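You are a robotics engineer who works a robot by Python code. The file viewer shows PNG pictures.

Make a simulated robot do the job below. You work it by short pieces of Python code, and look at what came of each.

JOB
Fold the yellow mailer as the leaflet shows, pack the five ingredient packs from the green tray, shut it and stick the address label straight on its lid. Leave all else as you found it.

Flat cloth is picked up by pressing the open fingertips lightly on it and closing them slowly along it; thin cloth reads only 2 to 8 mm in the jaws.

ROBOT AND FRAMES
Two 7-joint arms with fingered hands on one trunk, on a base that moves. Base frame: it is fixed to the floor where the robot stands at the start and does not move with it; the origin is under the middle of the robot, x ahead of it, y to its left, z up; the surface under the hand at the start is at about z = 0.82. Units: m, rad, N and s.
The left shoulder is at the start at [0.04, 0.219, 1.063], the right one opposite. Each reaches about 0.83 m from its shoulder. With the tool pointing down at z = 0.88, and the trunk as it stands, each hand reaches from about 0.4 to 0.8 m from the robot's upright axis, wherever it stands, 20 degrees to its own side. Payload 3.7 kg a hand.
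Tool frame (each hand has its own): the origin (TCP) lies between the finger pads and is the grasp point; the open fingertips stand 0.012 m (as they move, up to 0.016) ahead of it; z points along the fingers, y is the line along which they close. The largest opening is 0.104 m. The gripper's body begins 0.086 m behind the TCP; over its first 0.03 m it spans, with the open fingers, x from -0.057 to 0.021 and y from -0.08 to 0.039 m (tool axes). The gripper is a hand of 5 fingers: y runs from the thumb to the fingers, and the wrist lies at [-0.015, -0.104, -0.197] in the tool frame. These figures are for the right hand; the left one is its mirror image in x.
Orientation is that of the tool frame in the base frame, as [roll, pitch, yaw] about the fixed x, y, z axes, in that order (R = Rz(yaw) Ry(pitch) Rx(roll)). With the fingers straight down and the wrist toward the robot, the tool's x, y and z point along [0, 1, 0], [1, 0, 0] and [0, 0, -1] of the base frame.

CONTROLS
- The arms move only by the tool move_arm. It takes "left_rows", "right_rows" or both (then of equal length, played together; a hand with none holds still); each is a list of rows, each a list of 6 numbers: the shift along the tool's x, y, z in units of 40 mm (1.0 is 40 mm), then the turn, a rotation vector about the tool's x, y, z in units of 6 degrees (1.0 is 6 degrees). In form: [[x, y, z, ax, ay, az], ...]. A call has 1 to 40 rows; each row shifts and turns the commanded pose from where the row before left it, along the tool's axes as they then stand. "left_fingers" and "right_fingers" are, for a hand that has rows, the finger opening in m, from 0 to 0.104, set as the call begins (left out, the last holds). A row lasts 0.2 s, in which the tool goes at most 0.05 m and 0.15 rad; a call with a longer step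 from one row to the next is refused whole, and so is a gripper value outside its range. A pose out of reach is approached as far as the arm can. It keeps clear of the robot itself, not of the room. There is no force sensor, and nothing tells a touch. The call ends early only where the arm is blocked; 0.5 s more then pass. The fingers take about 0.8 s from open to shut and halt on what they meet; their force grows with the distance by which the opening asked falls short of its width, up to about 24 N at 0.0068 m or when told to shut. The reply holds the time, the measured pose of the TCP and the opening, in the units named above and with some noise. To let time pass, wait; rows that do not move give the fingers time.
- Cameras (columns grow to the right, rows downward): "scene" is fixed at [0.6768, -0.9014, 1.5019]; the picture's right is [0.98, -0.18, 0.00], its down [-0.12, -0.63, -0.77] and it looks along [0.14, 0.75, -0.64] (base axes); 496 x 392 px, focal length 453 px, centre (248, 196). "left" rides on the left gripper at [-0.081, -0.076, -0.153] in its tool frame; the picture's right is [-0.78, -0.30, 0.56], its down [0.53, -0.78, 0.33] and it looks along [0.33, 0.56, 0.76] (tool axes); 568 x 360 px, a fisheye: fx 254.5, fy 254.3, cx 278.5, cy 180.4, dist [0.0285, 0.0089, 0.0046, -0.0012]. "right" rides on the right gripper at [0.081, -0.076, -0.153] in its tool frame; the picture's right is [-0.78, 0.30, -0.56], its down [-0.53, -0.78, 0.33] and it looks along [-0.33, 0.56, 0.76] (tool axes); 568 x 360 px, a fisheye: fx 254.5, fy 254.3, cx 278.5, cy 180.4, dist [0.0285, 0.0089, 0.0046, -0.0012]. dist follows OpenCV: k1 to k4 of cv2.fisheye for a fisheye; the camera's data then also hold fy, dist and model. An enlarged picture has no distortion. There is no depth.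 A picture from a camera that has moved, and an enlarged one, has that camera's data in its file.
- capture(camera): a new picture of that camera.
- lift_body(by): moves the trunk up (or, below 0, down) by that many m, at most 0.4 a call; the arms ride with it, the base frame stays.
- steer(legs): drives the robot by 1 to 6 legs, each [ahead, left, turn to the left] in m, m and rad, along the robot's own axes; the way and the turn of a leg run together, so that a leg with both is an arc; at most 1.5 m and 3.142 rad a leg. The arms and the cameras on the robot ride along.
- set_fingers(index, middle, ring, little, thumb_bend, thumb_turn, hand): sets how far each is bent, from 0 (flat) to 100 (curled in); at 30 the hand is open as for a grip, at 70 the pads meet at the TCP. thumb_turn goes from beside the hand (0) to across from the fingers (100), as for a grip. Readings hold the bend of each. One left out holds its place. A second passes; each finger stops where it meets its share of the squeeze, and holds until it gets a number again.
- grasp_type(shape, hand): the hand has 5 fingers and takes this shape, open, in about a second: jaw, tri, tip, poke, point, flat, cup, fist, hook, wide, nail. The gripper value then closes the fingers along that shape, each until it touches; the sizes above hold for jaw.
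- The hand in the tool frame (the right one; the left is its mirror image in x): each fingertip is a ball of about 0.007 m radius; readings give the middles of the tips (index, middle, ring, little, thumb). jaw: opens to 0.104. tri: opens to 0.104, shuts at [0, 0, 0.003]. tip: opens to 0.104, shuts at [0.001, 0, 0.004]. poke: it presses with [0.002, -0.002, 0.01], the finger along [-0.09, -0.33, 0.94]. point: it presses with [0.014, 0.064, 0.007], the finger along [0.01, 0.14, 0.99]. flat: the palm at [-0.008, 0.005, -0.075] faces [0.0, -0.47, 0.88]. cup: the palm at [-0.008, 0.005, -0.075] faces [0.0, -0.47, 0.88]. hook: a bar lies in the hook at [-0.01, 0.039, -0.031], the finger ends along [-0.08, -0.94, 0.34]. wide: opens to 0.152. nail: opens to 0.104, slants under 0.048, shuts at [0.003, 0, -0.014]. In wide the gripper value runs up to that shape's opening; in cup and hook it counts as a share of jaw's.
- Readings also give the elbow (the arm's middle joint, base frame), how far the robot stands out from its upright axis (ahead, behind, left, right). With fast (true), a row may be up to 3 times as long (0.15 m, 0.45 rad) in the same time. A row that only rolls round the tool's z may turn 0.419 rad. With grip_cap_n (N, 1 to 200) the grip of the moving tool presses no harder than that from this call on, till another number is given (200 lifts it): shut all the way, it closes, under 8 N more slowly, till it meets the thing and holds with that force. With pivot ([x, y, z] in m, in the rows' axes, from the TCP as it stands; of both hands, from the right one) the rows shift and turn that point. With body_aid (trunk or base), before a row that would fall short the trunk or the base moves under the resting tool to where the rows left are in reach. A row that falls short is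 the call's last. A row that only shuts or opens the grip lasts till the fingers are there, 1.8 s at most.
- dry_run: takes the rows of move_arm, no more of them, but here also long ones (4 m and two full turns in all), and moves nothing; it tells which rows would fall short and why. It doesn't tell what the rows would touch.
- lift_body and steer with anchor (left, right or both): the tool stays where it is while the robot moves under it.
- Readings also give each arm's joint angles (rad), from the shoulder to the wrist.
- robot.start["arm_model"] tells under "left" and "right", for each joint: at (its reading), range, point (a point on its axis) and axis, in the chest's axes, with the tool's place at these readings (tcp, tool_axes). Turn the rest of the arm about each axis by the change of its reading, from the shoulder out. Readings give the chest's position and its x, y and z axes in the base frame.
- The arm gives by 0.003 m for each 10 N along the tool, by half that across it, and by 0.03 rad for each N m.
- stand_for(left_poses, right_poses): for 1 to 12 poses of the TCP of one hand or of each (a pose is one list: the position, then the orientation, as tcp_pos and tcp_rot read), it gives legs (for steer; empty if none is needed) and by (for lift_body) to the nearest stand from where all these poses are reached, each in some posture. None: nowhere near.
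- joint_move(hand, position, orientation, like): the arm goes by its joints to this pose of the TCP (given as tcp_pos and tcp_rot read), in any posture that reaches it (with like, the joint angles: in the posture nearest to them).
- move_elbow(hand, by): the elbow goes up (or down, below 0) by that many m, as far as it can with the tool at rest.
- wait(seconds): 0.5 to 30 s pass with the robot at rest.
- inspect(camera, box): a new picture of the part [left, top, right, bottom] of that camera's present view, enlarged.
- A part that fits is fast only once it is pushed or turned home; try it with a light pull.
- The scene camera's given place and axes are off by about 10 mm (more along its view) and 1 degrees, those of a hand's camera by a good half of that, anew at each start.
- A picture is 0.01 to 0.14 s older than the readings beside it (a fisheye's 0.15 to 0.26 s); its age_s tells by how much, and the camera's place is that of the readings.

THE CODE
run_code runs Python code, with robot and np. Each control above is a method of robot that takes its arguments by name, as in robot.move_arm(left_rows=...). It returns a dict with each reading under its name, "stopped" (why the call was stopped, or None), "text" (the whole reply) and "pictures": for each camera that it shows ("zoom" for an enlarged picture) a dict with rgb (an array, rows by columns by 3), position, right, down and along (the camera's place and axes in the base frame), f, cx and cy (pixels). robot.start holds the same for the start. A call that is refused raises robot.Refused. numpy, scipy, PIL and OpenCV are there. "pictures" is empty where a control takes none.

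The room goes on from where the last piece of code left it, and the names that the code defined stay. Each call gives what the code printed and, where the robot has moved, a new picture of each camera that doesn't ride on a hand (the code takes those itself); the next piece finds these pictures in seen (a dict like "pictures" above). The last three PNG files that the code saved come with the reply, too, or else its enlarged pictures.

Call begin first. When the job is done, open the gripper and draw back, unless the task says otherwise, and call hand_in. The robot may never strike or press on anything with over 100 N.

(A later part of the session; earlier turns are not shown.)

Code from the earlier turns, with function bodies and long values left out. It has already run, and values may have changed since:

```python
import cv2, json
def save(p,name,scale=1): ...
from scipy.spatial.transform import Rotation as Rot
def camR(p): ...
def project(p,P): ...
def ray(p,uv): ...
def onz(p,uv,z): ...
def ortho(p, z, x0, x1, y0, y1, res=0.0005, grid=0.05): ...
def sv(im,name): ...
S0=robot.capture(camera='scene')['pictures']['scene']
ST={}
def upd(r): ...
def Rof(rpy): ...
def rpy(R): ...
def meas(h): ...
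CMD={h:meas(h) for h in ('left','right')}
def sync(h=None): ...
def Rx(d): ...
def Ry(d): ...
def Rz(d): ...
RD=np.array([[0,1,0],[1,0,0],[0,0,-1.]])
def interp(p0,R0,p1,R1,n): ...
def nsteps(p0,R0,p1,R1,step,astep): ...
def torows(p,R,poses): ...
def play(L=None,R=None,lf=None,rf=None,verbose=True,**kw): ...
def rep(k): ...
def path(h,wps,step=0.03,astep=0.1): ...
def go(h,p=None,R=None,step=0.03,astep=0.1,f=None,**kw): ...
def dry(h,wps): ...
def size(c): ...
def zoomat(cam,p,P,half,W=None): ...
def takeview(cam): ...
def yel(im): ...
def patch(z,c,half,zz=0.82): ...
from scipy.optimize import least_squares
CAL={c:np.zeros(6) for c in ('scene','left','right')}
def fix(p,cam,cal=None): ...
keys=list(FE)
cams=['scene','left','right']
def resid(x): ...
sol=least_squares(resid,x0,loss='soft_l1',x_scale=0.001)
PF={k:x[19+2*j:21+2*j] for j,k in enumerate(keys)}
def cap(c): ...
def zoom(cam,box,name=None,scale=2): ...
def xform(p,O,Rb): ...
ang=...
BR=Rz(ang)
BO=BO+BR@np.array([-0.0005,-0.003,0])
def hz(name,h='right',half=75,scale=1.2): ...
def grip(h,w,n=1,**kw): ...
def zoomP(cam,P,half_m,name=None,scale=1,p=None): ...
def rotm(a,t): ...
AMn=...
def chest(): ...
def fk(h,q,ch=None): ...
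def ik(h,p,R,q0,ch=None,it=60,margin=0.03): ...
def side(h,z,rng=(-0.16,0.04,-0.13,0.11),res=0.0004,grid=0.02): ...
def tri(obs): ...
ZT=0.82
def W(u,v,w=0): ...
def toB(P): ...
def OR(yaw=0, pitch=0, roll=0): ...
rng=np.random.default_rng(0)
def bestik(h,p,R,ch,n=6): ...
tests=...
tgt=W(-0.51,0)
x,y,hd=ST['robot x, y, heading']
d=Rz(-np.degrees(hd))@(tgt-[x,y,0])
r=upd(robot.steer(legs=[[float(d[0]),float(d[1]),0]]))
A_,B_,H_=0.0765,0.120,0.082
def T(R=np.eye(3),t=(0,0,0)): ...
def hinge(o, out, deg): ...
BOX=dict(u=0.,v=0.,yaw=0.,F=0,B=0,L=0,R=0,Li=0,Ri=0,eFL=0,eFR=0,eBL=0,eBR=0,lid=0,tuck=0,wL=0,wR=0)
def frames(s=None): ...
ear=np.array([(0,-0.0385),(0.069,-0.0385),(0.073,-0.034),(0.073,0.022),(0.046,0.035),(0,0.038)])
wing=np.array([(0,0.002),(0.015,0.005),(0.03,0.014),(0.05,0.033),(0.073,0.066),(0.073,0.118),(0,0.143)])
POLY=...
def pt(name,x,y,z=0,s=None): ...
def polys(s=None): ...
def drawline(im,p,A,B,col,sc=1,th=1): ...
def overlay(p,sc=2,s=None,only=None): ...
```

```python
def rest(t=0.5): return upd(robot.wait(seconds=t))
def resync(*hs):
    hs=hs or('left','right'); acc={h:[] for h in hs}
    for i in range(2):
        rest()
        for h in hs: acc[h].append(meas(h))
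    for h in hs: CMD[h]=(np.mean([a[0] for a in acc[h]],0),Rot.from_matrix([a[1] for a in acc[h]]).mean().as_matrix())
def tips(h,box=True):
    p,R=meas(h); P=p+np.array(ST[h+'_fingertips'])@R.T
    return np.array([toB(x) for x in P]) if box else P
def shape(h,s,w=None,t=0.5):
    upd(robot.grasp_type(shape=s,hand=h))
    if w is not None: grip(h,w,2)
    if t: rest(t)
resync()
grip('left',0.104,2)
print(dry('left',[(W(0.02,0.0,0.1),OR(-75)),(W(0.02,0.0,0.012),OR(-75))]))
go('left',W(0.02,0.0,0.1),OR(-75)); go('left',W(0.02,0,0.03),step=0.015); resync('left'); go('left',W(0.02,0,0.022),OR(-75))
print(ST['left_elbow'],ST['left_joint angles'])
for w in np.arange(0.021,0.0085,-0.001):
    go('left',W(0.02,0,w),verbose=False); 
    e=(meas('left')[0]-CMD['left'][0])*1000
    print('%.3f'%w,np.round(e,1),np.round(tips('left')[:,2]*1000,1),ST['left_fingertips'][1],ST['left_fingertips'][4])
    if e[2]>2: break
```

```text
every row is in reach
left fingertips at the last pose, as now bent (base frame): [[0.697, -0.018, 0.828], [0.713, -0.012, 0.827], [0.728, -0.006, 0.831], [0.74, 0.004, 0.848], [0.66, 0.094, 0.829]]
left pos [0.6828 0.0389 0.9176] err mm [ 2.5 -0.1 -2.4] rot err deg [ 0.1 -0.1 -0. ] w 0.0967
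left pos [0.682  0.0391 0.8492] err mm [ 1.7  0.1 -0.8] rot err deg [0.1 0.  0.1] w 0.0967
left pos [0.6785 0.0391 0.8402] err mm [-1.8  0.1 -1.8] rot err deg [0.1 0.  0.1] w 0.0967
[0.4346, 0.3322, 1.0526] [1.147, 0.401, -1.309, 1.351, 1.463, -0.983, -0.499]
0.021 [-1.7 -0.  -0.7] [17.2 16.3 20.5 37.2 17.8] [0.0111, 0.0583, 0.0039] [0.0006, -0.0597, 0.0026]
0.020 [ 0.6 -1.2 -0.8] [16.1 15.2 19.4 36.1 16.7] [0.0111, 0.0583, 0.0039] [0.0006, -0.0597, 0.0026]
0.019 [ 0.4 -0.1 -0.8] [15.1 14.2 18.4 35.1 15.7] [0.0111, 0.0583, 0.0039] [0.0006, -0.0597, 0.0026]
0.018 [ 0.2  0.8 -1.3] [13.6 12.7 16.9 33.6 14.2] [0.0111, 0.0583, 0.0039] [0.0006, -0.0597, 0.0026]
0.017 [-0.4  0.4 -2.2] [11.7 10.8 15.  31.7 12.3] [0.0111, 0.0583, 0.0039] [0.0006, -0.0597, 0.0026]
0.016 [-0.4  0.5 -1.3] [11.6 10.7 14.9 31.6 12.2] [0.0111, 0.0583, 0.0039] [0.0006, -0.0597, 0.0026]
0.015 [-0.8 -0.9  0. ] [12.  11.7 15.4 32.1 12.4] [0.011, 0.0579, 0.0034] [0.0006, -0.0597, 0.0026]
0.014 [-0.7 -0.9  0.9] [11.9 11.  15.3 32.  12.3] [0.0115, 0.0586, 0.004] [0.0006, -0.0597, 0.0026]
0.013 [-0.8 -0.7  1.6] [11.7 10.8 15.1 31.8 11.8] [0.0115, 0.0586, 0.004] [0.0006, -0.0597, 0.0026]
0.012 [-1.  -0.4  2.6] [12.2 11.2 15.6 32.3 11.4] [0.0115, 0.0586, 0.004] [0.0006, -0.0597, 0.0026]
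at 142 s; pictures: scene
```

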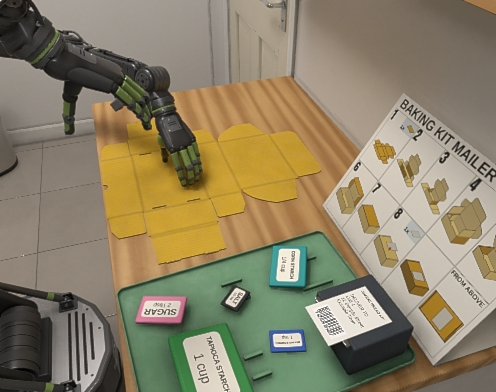

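```python
def resid2(x): return np.r_[resid(x),(x[18]-0.8228)/0.0004]
sol=least_squares(resid2,sol.x,loss='soft_l1',x_scale=0.001); x=sol.x
for i,c in enumerate(cams): CAL[c]=x[6*i:6*i+6]; print(c,CAL[c][:3]*1e3,np.degrees(CAL[c][3:]))
PF2={k:x[19+2*j:21+2*j] for j,k in enumerate(keys)}; dd=np.mean([PF2[k]-PF[k] for k in keys],0); print(x[18],dd)
BO=BO+[dd[0],dd[1],0]; ZT=0.8228; SC=fix(S0,'scene')
def marktips(im,p,sc,hs=('left','right')):
    for h in hs:
        for P in tips(h,False):
            d=(P-p['position'])@p['along']
            if d<0.02: continue
            uv=project(p,P)[0]*sc; r=np.linalg.norm(project(p,P+0.007*p['right'])[0]*sc-uv)
            if np.abs(uv).max()<1e4: cv2.circle(im,(int(uv[0]*8-4),int(uv[1]*8-4)),int(r*8),(0,255,255),1,cv2.LINE_AA,3)
    return im
z=zoomP('scene',tips('left',False)[1],0.04); sv(marktips(overlay(z),z,2),'a.png')
z=zoomP('right',W(0.02,0,0.01),0.09); sv(marktips(overlay(z),z,2),'b.png')
z=cap('left'); sv(marktips(overlay(z),z,2),'c.png')
```

```text
scene [-0.7404 -5.7689 -1.2353] [0.4857 0.7604 0.7211]
left [-3.4598  6.1399 -0.5923] [-0.3203  0.2715 -0.1087]
right [-1.3913  4.505  -7.8883] [ 0.3727 -0.0546 -0.1102]
0.8227743410123736 [-0.0001 -0.    ]
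at 145 s; pictures: a.png, b.png, c.png
```

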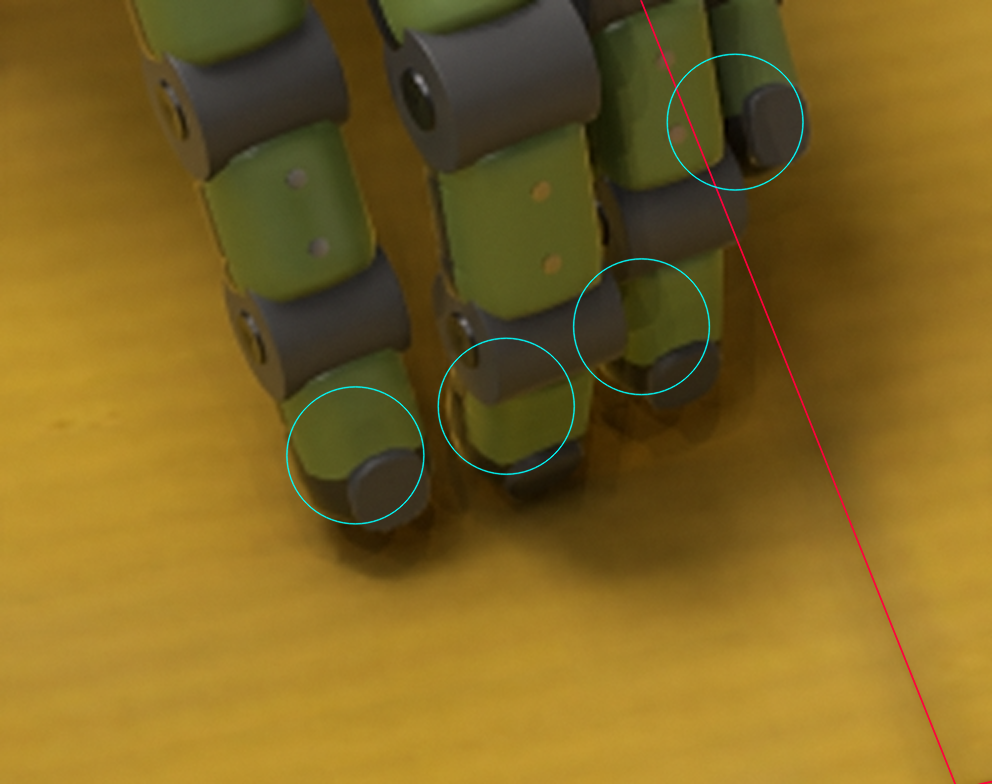

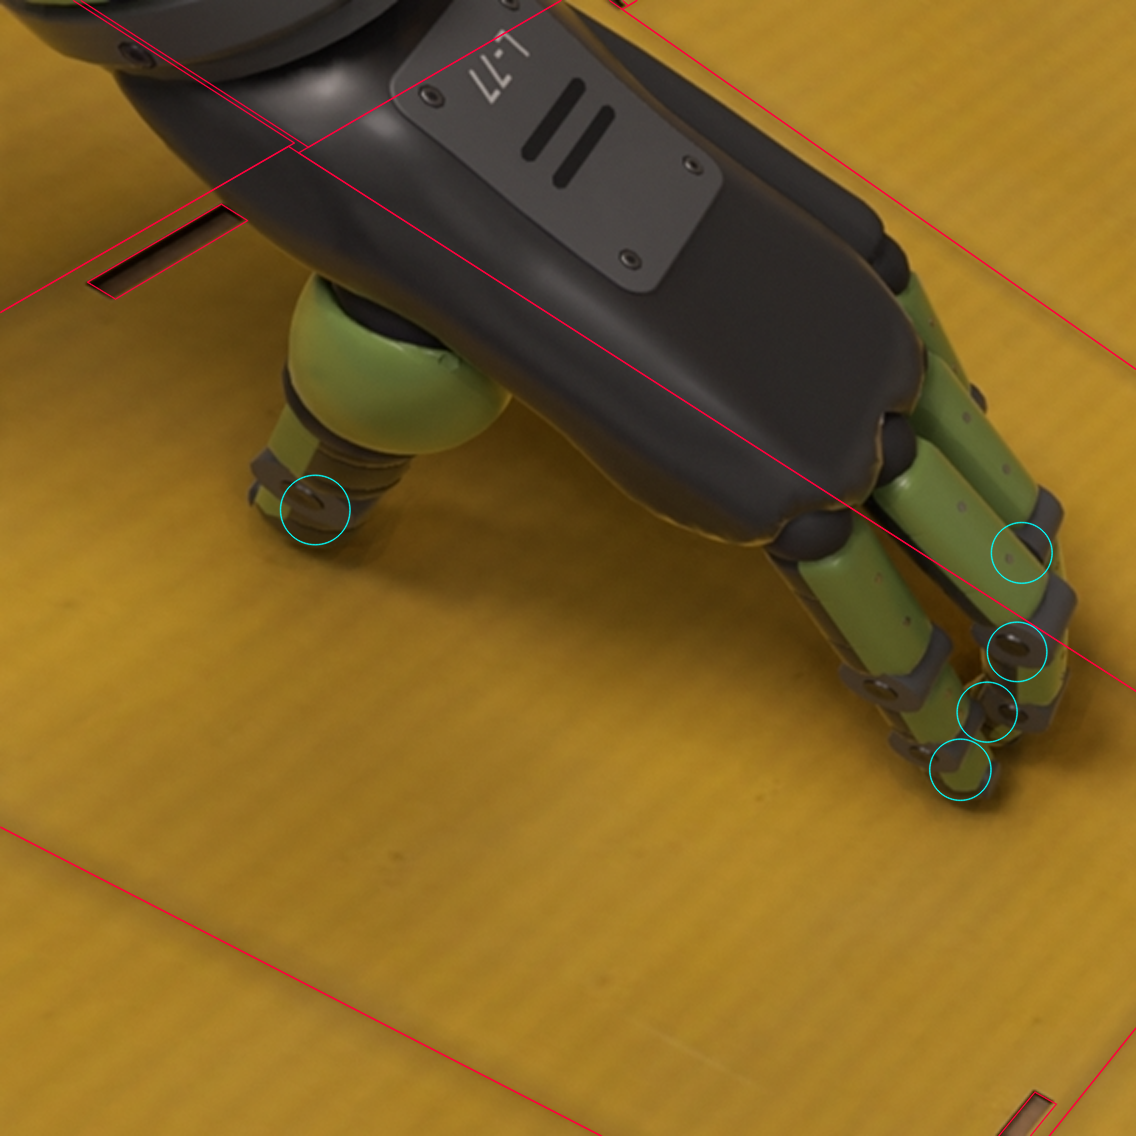

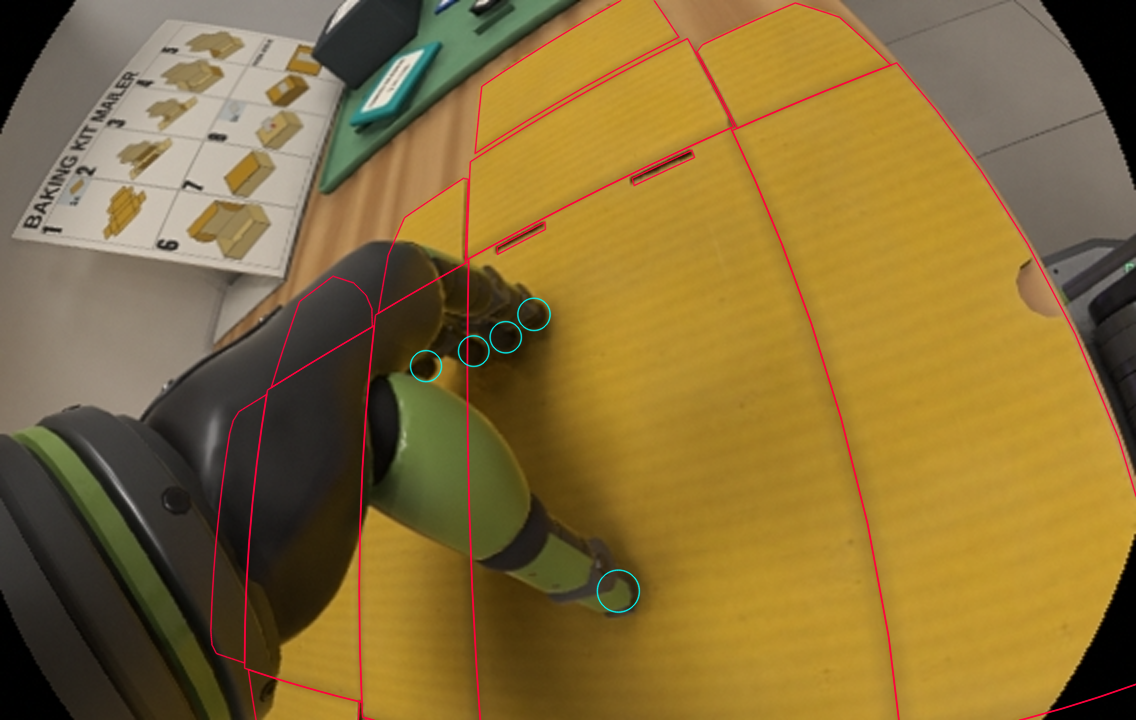

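```python
def goB(h,u,v,w,R=None,**kw): return go(h,W(u,v,w),R,**kw)
def cmdB(h): return toB(CMD[h][0])
def rel(h,du=0,dv=0,dw=0,**kw): return go(h,CMD[h][0]+BR@[du,dv,dw],**kw)
print(cmdB('left'))
rel('left',-0.035,0.06,0,step=0.008)
BOX.update(u=-0.035,v=0.06)
def look(cams=('scene','left','right'),box=(85,60,335,275),ov=True,names='abc'):
    out={}
    for c,n in zip(cams,names):
        p=zoom('scene',box) if c=='scene' else cap(c); out[c]=p
        if ov: sv(marktips(overlay(p),p,2),n+'.png')
        else: save(p,n+'.png',2)
    return out
V=look()
```

```text
[0.0201 0.     0.0092]
left pos [0.6381 0.0938 0.8346] err mm [-0.8 -1.   2.6] rot err deg [-0.3 -0.3  0.3] w 0.1019
at 150 s; pictures: scene, a.png, b.png, c.png
```

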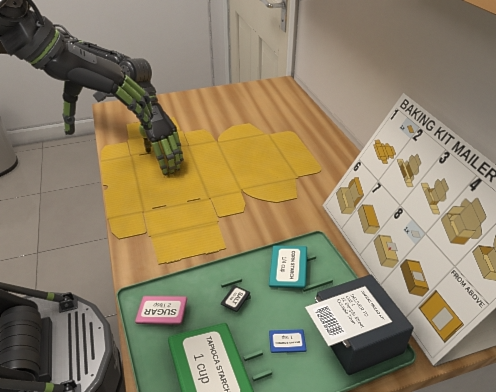

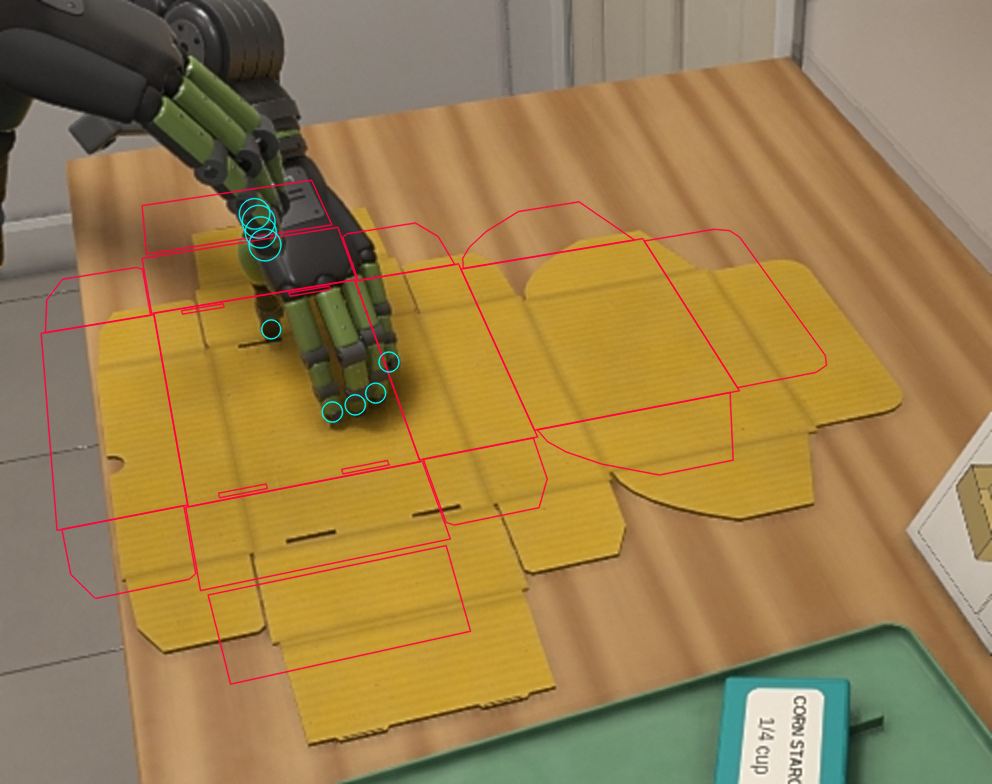

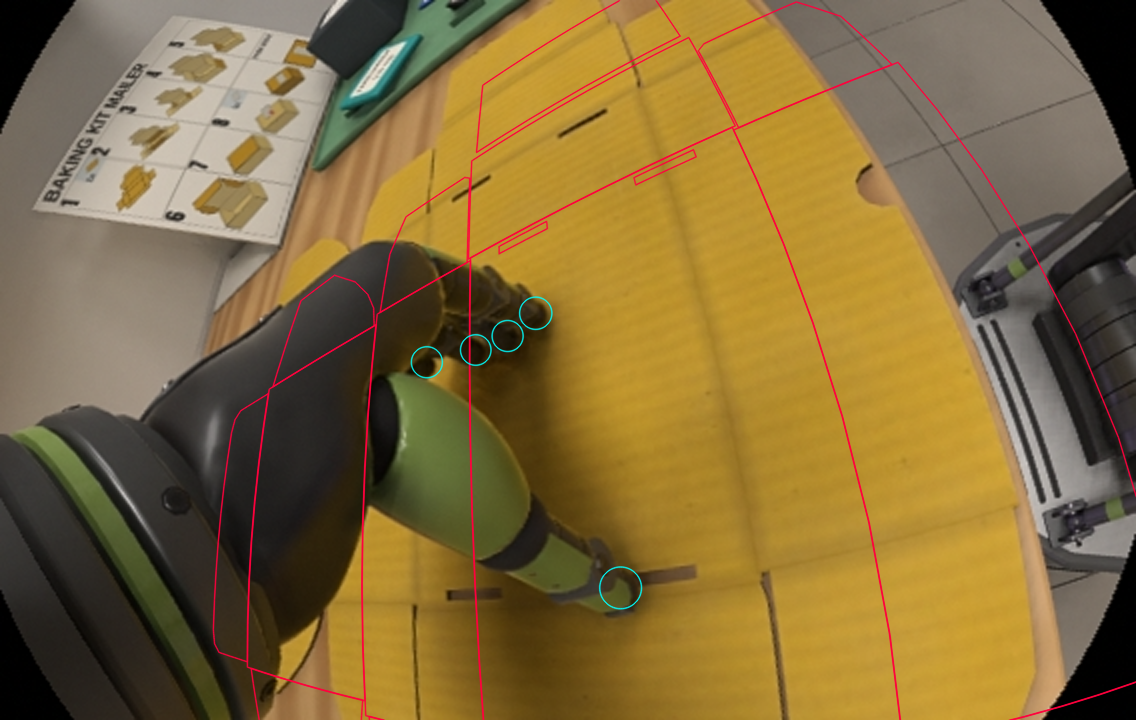

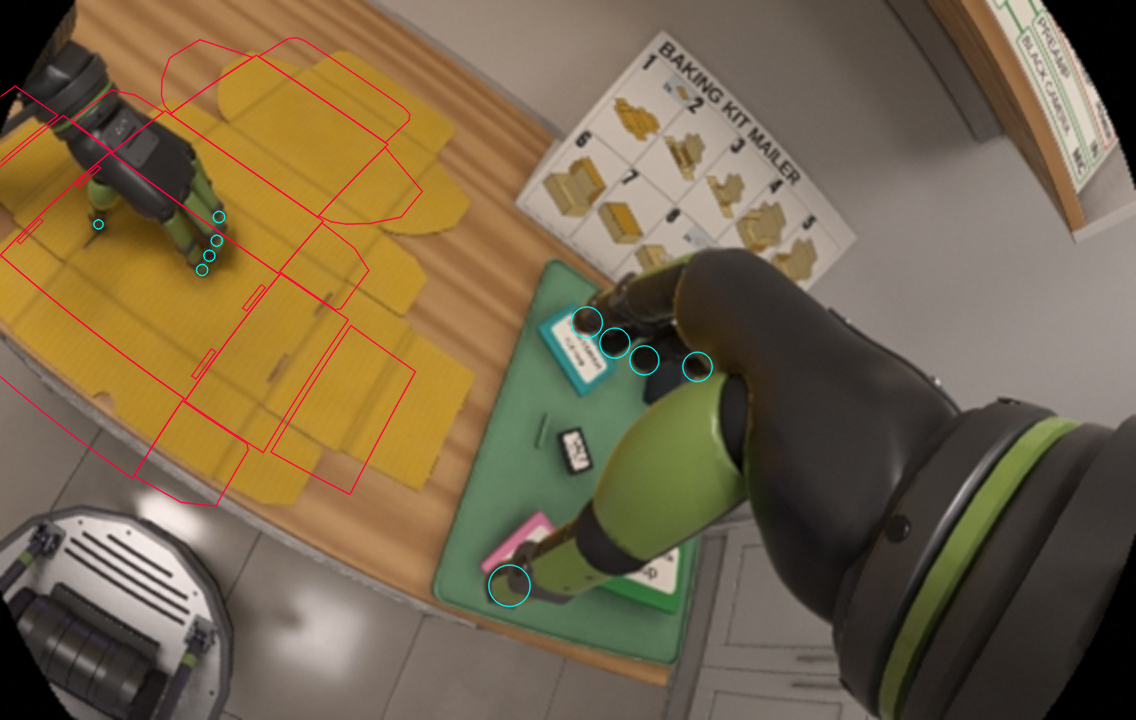

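```python
BOX.update(u=0,v=0)
rel('left',0,0,0.025,step=0.01)
shape('left','tip',0.104,1.0); print(ST['left_fingertips'])
goB('left',0.02,0,0.025,OR(-75)); resync('left')
def touch(h,wend,wstart=None,step=0.001,thr=2.0,pr=True):
    # lower until the measured height lags the command by thr mm
    p0=CMD[h][0].copy(); base=None
    while cmdB(h)[2]>wend+1e-6:
        go(h,CMD[h][0]-[0,0,step],verbose=False); e=(meas(h)[0]-CMD[h][0])*1000
        if pr: print('%.4f'%cmdB(h)[2],np.round(e,1),np.round(tips(h)[[0,1,4],2]*1000,1))
        if e[2]>thr: return True
    return False
goB('left',0.02,0,0.016,OR(-75))
touch('left',0.004,thr=2.5)
rel('left',-0.015,0.0,0,step=0.004)
z=cap('left'); sv(marktips(overlay(z),z,2),'a.png')
```

```text
left pos [0.6395 0.0945 0.8558] err mm [ 0.6 -0.3 -1.2] rot err deg [0.1 0.1 0.1] w 0.1019
[[-0.0002, 0.0594, 0.0019], [0.0091, -0.004, -0.0466], [0.0249, -0.0074, -0.0546], [0.0356, -0.0092, -0.0621], [0.0006, -0.0597, 0.0026]]
left pos [0.6789 0.039  0.8473] err mm [-1.4  0.  -0.5] rot err deg [0.1 0.2 0.1] w 0.0976
left pos [0.6799 0.039  0.8389] err mm [-0.4  0.   0.1] rot err deg [0.1 0.1 0. ] w 0.0976
0.0150 [ 0.7 -0.3 -1.2] [11.8 60.4 11.3]
0.0140 [ 0.9  0.  -0.4] [11.6 60.2 11.1]
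0.0130 [ 1.6  0.8 -0.9] [10.1 58.7  9.6]
0.0120 [ 1.  -0.4 -1.5] [ 8.5 57.1  8. ]
0.0110 [ 0.3 -1.  -2.3] [ 6.7 55.3  6.2]
0.0100 [ 0.1 -1.2 -1.2] [ 6.8 55.4  6.3]
0.0090 [ 0.4 -0.7  0.5] [ 7.5 56.1  7. ]
0.0080 [ 2.1 -2.4 -0.5] [ 5.9 54.1  6.2]
0.0070 [ 2.2 -2.2  2.1] [ 6.5 55.7  7.2]
0.0060 [ 2.1 -3.5  3.1] [ 4.7 55.7  6.4]
left pos [0.6693 0.0352 0.833 ] err mm [ 3.9 -2.1  4.2] rot err deg [-0.6 -0.6 -0.1] w 0.0908
at 167 s; pictures: scene, a.png
```

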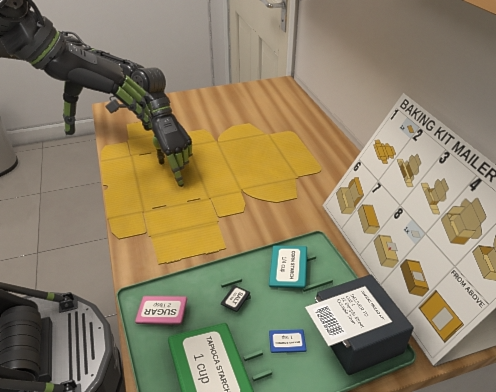

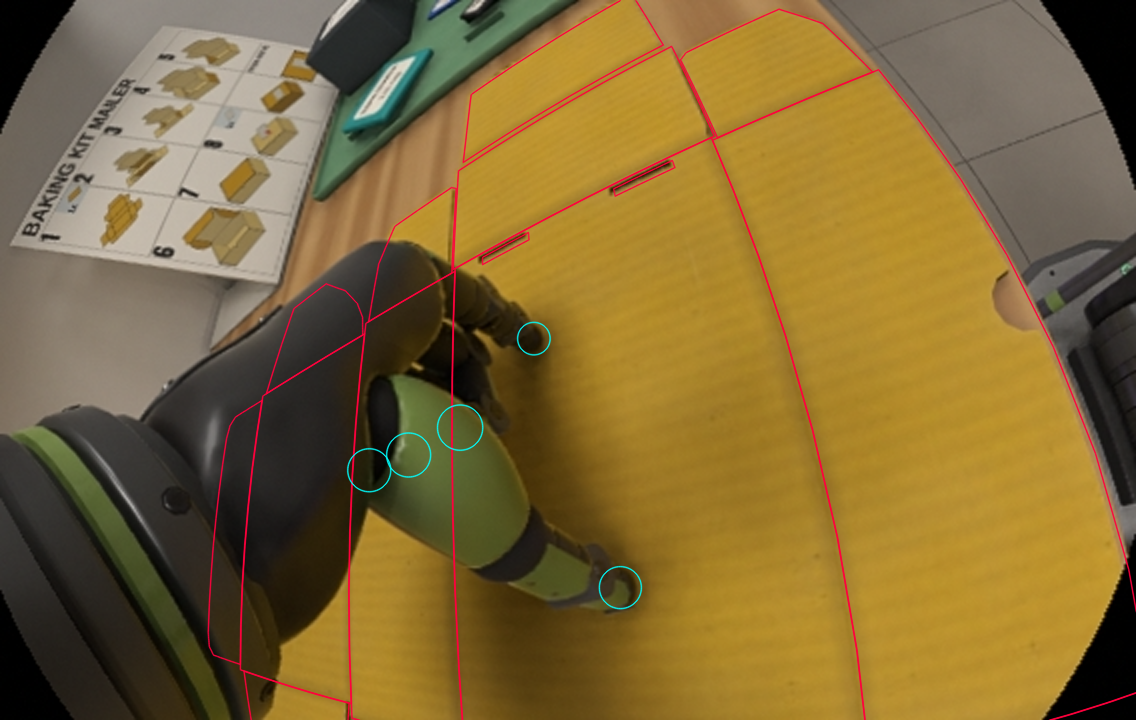

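```python
print(ST['left_fingertips'],tips('left')[[0,4]])
def slotpos(cam,which=((1,-1),(-1,-1))):
    out=[]
    for a,b in which:
        P=pt('base',a*0.0405,b*0.1145); z=zoomP(cam,P,0.04)
        c=toB(P); im=ortho(xform(z,W(0,0),BR),0,c[0]-0.035,c[0]+0.035,c[1]-0.035,c[1]+0.035,res=0.00025,grid=0)
        out.append(im)
    return out
rel('left',0,0,0.002)
for i in range(3):
    rel('left',-0.007,0.007,0,step=0.004); print(ST['left_fingertips'][0],ST['left_fingertips'][4],tips('left')[[0,4]].ravel())
z=cap('left'); sv(marktips(overlay(z),z,2),'a.png')
z=zoomP('scene',tips('left',False)[0],0.04); sv(marktips(overlay(z),z,2),'b.png')
```

```text
[[0.0002, 0.0498, 0.005], [0.0091, -0.004, -0.0466], [0.0249, -0.0074, -0.0546], [0.0356, -0.0092, -0.0621], [0.0, -0.059, 0.0019]] [[ 0.0217 -0.0507  0.0059]
 [-0.0065  0.0544  0.0075]]
left pos [0.6668 0.0351 0.8331] err mm [ 1.4 -2.2  2.3] rot err deg [-0.5 -0.4 -0. ] w 0.0888
left pos [0.6606 0.0416 0.833 ] err mm [ 3.  -1.9  2.2] rot err deg [-0.5 -0.3 -0.1] w 0.0908
[-0.0014, 0.0512, 0.0039] [0.0001, -0.0587, 0.0011] [ 0.0126 -0.0451  0.0068 -0.0143  0.0615  0.0085]
left pos [0.6529 0.0499 0.8318] err mm [3.  0.2 1. ] rot err deg [-0.5 -0.4 -0. ] w 0.0906
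[0.0003, 0.0499, 0.0054] [0.0001, -0.0587, 0.0011] [ 0.0072 -0.0343  0.0041 -0.0211  0.0706  0.0073]
left pos [0.6461 0.0545 0.8338] err mm [ 3.9 -1.4  3. ] rot err deg [-0.4 -0.2 -0. ] w 0.0898
[-0.0011, 0.0492, 0.0043] [0.0001, -0.0587, 0.0011] [-0.0006 -0.0286  0.0071 -0.0273  0.0759  0.0094]
at 174 s; pictures: scene, a.png, b.png
```

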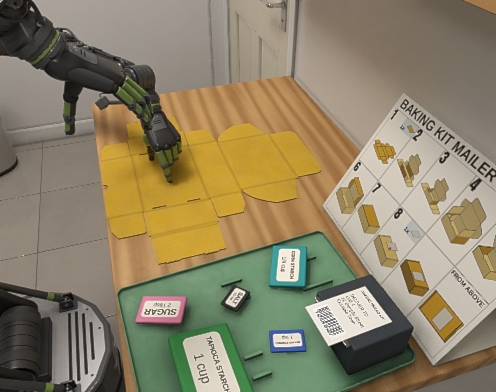

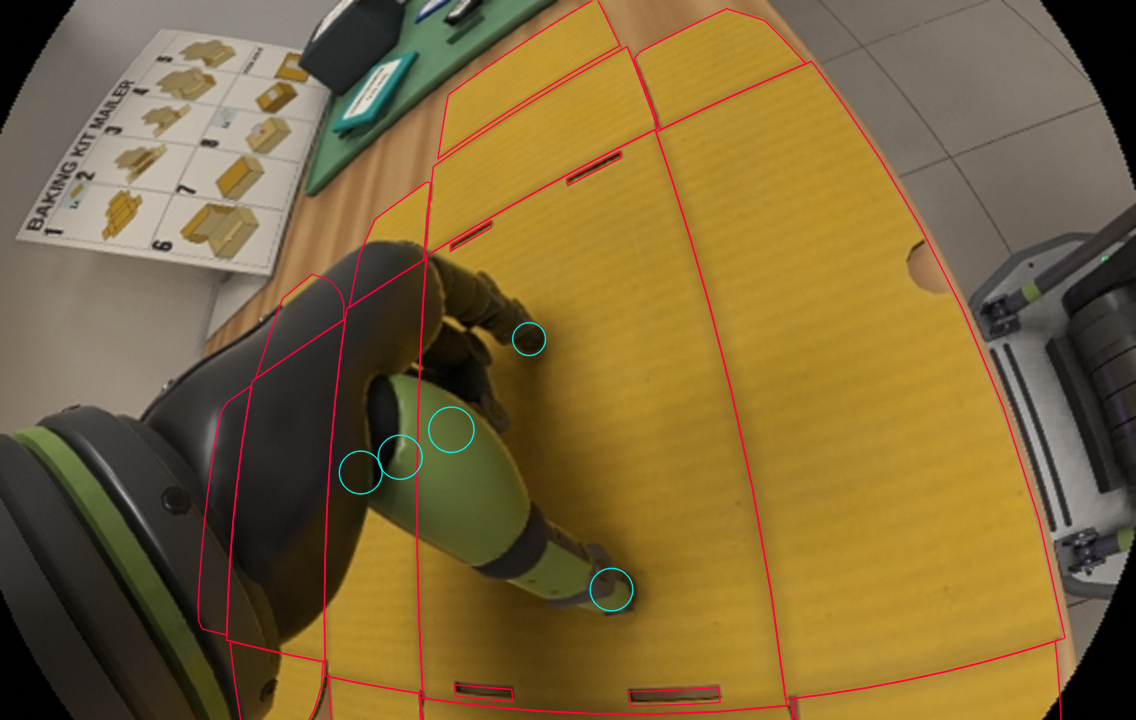

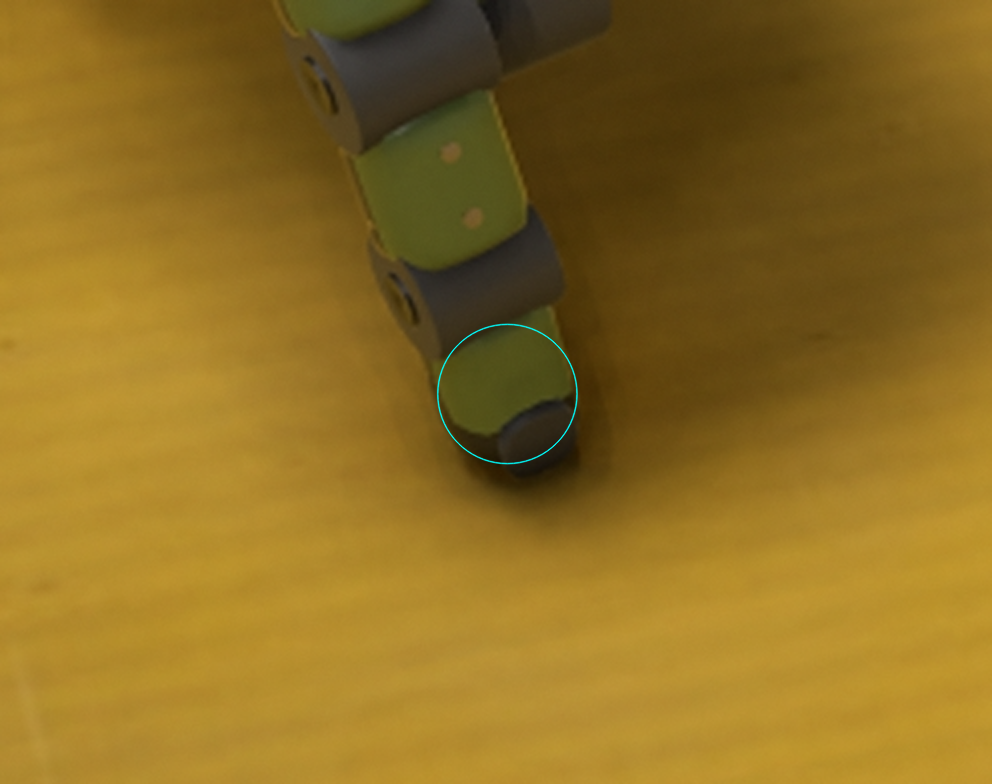

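```python
rel('left',0,0,0.08)
go('right',W(-0.15,-0.40,0.25),OR(20))
p=np.array([0.62,-0.1,1.05])
d=p-SC['position']; d/=np.linalg.norm(d)
yv=np.array([1,0,0.])-d[0]*d; yv/=np.linalg.norm(yv); Rs=np.stack([d,yv,np.cross(d,yv)],1)
t=dry('left',[(p,Rs)]); print(t[:200])
if t.startswith('every'):
    go('left',p,Rs); shape('left','nail',0.045,1.0); print(ST['left_fingertips'])
    pp,R=meas('left'); z=zoomP('scene',pp+R@[0,0,-0.02],0.07); sv(side('left',z,rng=(-0.05,0.01,-0.07,0.07),res=0.0001,grid=0.005),'a.png')
    r=upd(robot.set_fingers(index=10,hand='left')); rest(1.5); print(ST['left_fingertips'],ST['left_bend'])
    pp,R=meas('left'); z=zoomP('scene',pp+R@[0,0,-0.04],0.12); sv(side('left',z),'b.png')
```

```text
left pos [0.6447 0.0561 0.9087] err mm [ 2.5  0.2 -2.1] rot err deg [ 0.1 -0.  -0.1] w 0.0918
right pos [ 0.5576 -0.3782  1.0704] err mm [ 1.8 -0.8 -2.4] rot err deg [ 0.1  0.  -0.2] w 0.0951
every row is in reach
left fingertips at the last pose, as now bent (base frame): [[0.679, -0.098, 1.046], [0.616, -0.069, 1.086], [0.612, -0.051, 1.085], [0.61, -0.038, 1.086], [0.562, -0.104, 1.05]]
left pos [ 0.6216 -0.1002  1.0505] err mm [ 1.6 -0.2  0.5] rot err deg [-0.1 -0.  -0.2] w 0.0919
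[[-0.0002, 0.0283, -0.014], [0.0091, -0.004, -0.0466], [0.0249, -0.0074, -0.0546], [0.0376, -0.0085, -0.0624], [-0.0006, -0.0297, -0.0143]]
[[-0.0092, 0.0699, -0.0058], [0.0091, -0.004, -0.0466], [0.0249, -0.0074, -0.0546], [0.0376, -0.0085, -0.0624], [-0.0006, -0.0297, -0.0143]] [25.0, 93.0, 95.0, 96.0, 40.0, 100.0]
at 190 s; pictures: scene, a.png, b.png
```

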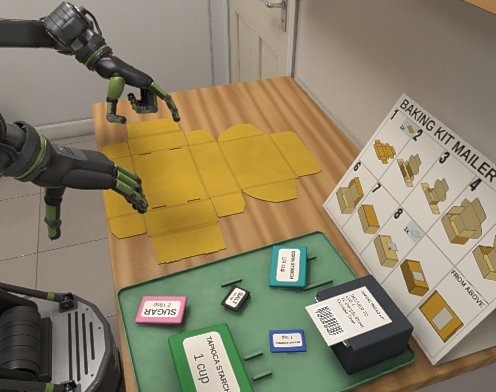

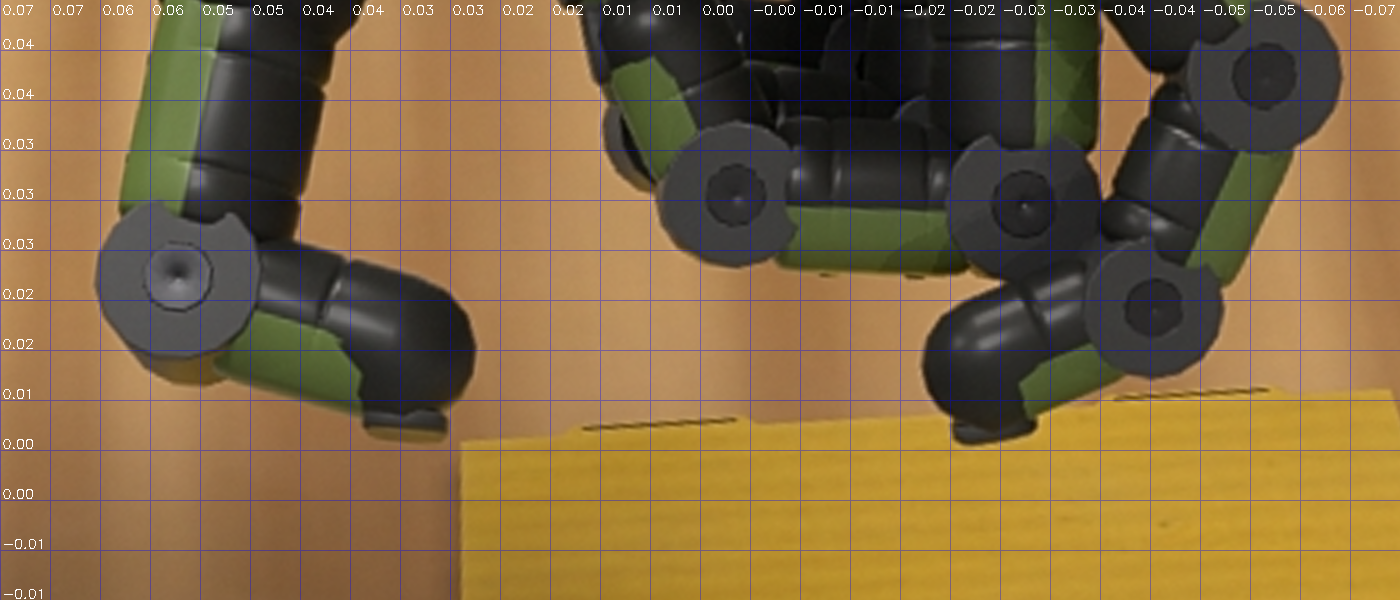

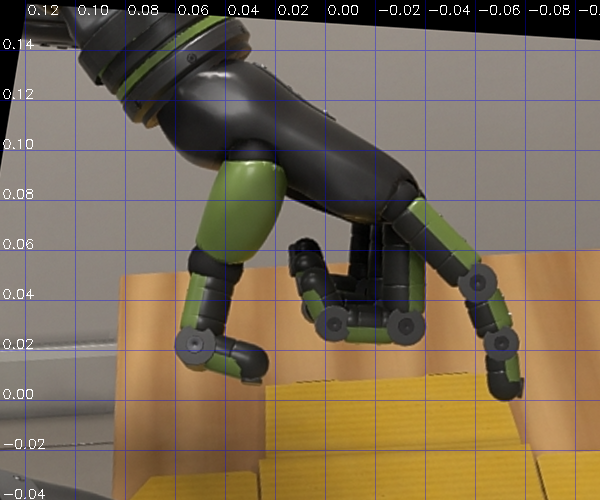

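```python
go('left',W(0.02,0.04,0.12),OR(-75)); shape('left','jaw',0.104)
goB('left',0.02,0.04,0.025); resync('left'); goB('left',0.02,0.04,0.015,OR(-75)); touch('left',0.007,thr=2.0,pr=False); rep('left'); print(cmdB('left'))
shape('right','nail',0.046,1.0); print(ST['right_fingertips'])
upd(robot.set_fingers(index=100,hand='right')); rest(2.0); print(ST['right_fingertips'],ST['right_bend'])
def place(h,local,P,R): return np.array(P)-R@np.array(local),R
Rn=OR(0,-6)
print(dry('right',[place('right',(0,-0.0255,-0.006),W(-0.165,-0.07,0.05),Rn),place('right',(0,-0.0255,-0.006),W(-0.165,-0.07,0.0),Rn)]))
print(ST['right_elbow'])
```

```text
left pos [0.6772 0.078  0.9424] err mm [ 1.4 -0.7 -0.4] rot err deg [-0.2 -0.3 -0.4] w 0.1008
left pos [0.6772 0.0794 0.8482] err mm [1.4 0.7 0.4] rot err deg [-0.2 -0.1 -0.2] w 0.0966
left pos [0.6762 0.0777 0.8385] err mm [ 0.4 -1.   0.7] rot err deg [ 0.4  0.4 -0.2] w 0.0966
left pos [0.6764 0.0764 0.8362] err mm [ 0.6 -2.3  2.4] rot err deg [ 0.4  0.3 -0.2] w 0.0966
[0.02  0.04  0.011]
[[0.0002, 0.0302, -0.0141], [-0.009, -0.0043, -0.0469], [-0.0247, -0.0066, -0.0553], [-0.0367, -0.0083, -0.0617], [0.0013, -0.0313, -0.0139]]
[[0.0045, -0.0049, -0.0578], [-0.009, -0.0043, -0.0469], [-0.0247, -0.0066, -0.0553], [-0.0367, -0.0083, -0.0617], [0.0013, -0.0313, -0.0139]] [100.0, 93.0, 95.0, 96.0, 40.0, 100.0]
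every row is in reach
right fingertips at the last pose, as now bent (base frame): [[0.53, -0.043, 0.872], [0.532, -0.057, 0.861], [0.531, -0.073, 0.869], [0.532, -0.085, 0.876], [0.501, -0.05, 0.831]]
[0.242, -0.5496, 1.1272]
at 210 s; pictures: scene
```

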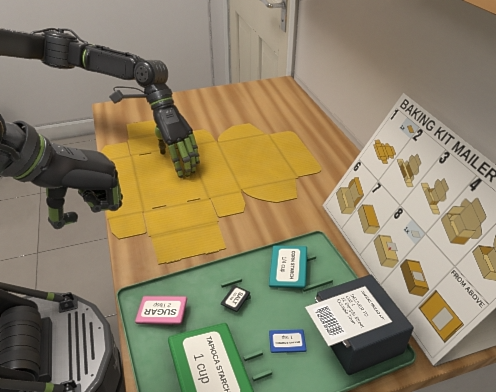

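```python
def nailpt(h): return np.array(ST[h+'_fingertips'][4])+[0,0.0045,0.0083]
NR=nailpt('right')
def goP(h,local,uvw,R,**kw): return go(h,*place(h,local,W(*uvw),R),**kw)
def whereP(h,local): p,R=meas(h); return toB(p+R@np.array(local))
goP('right',NR,(-0.165,-0.07,0.06),Rn); goP('right',NR,(-0.165,-0.07,0.012),Rn,step=0.015); resync('right'); goP('right',NR,(-0.163,-0.07,0.006),Rn)
print(whereP('right',NR))
def close(cams,P,half,names='abc',ov=True):
    out={}
    for c,n in zip(cams,names):
        z=zoomP(c,P,half); out[c]=z
        sc=1.6
        im=marktips(overlay(z,sc),z,sc) if ov else cv2.resize(z['rgb'],None,fx=sc,fy=sc,interpolation=cv2.INTER_CUBIC)
        sv(im,n+'.png')
    return out
V=close(('scene','right','left'),W(-0.16,-0.07,0.005),0.035,ov=False)
```

```text
right pos [ 0.5324 -0.0498  0.8747] err mm [ 2.1 -0.3  0.3] rot err deg [-0.2 -0.1 -0. ] w 0.0355
right pos [ 0.5319 -0.0505  0.8267] err mm [ 1.6 -1.   0.3] rot err deg [-0.2  0.  -0. ] w 0.0355
right pos [ 0.5339 -0.0488  0.8186] err mm [ 1.7  0.5 -1.8] rot err deg [-0.2  0.  -0. ] w 0.0355
[-0.1613 -0.0696  0.0042]
at 221 s; pictures: scene, a.png, b.png, c.png
```

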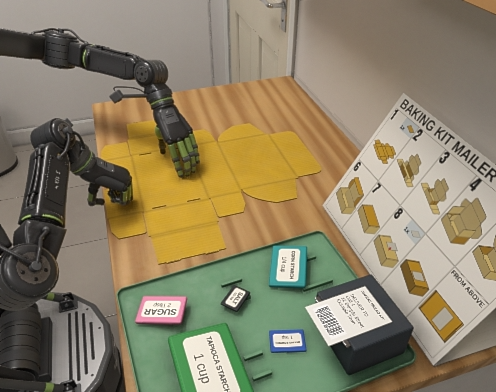

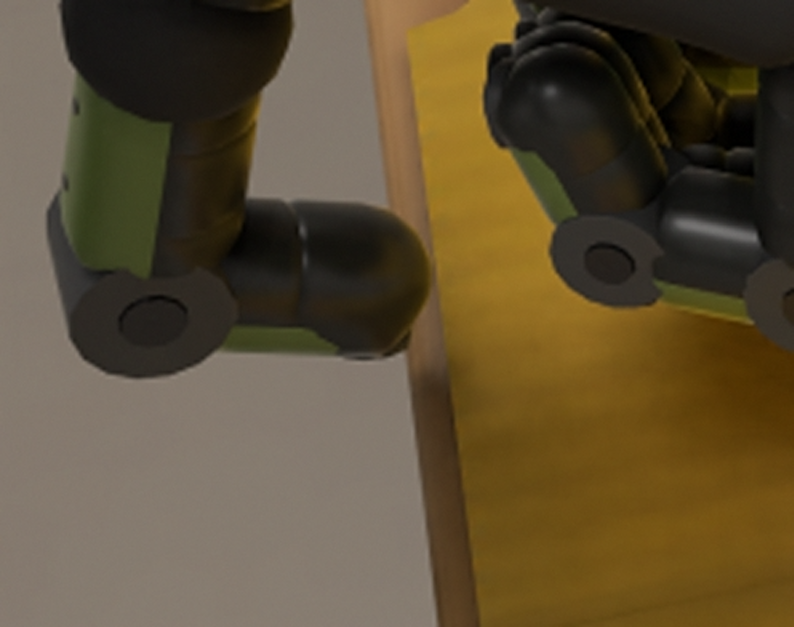

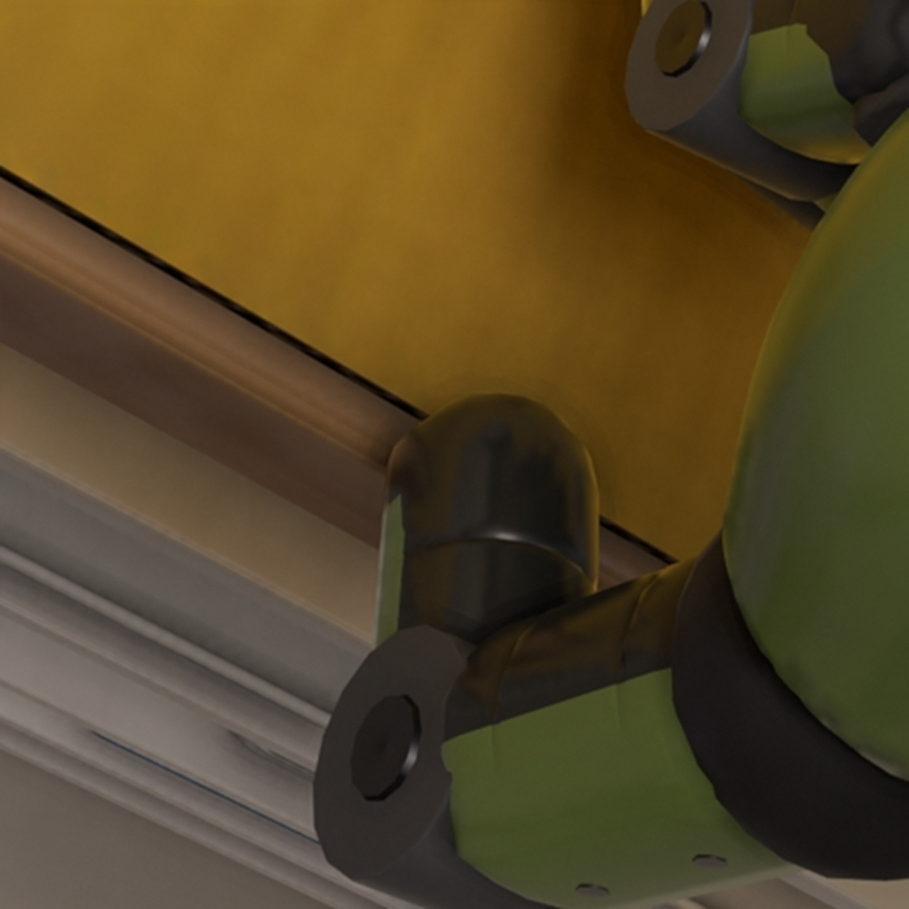

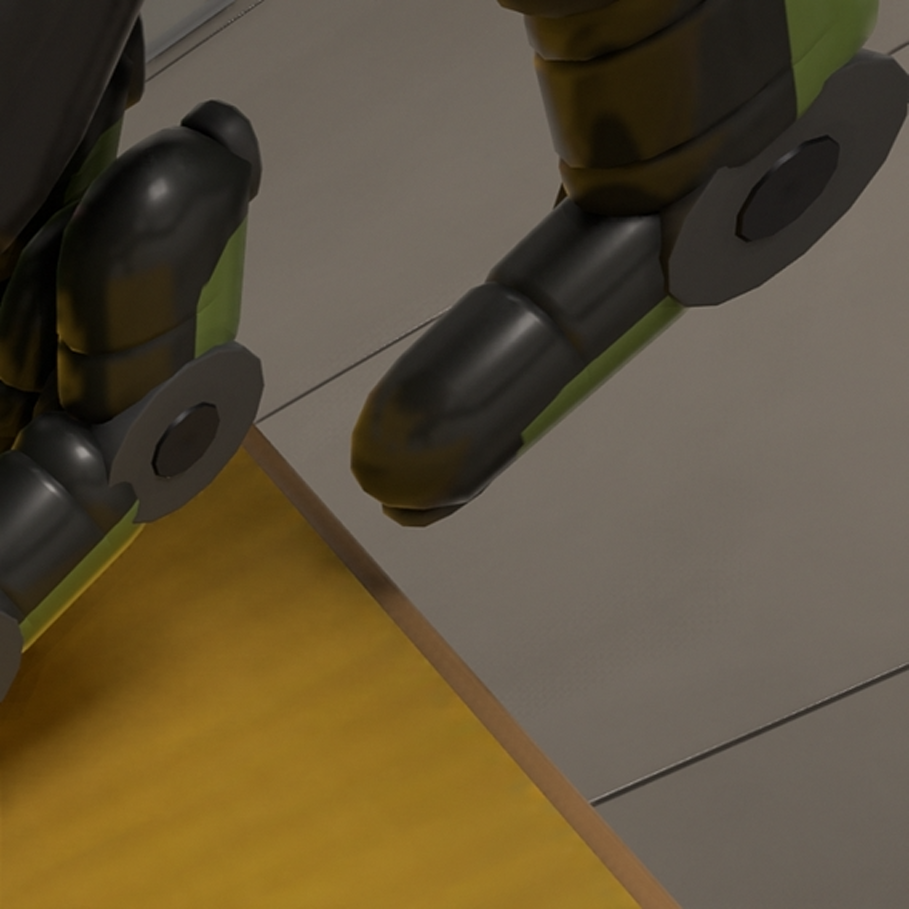

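```python
goP('right',NR,(-0.1615,-0.07,0.004),Rn)
for w in (0.002,0.001,0,-0.001,-0.002,-0.003,-0.004):
    goP('right',NR,(-0.1615,-0.07,w),Rn,verbose=False); print(w,whereP('right',nailpt('right')),ST['right_fingertips'][4])
V=close(('scene','right','left'),W(-0.16,-0.07,0.003),0.025,ov=False)
```

```text
right pos [ 0.533  -0.0489  0.8177] err mm [-0.7  0.2 -0.7] rot err deg [-0.2  0.  -0. ] w 0.0355
0.002 [-0.1617 -0.0705  0.0009] [0.0013, -0.0313, -0.0139]
0.001 [-0.1616 -0.0704  0.0001] [0.0013, -0.0313, -0.0139]
0 [-0.1618 -0.069  -0.0005] [0.0013, -0.0313, -0.0139]
-0.001 [-0.1614 -0.0692 -0.0018] [0.0013, -0.0313, -0.0139]
-0.002 [-0.1613 -0.0692 -0.0019] [0.0013, -0.0313, -0.0139]
-0.003 [-0.1609 -0.0681 -0.0023] [0.0013, -0.0313, -0.0139]
-0.004 [-0.1611 -0.0682 -0.0024] [0.0013, -0.0313, -0.0139]
at 229 s; pictures: scene, a.png, b.png, c.png
```

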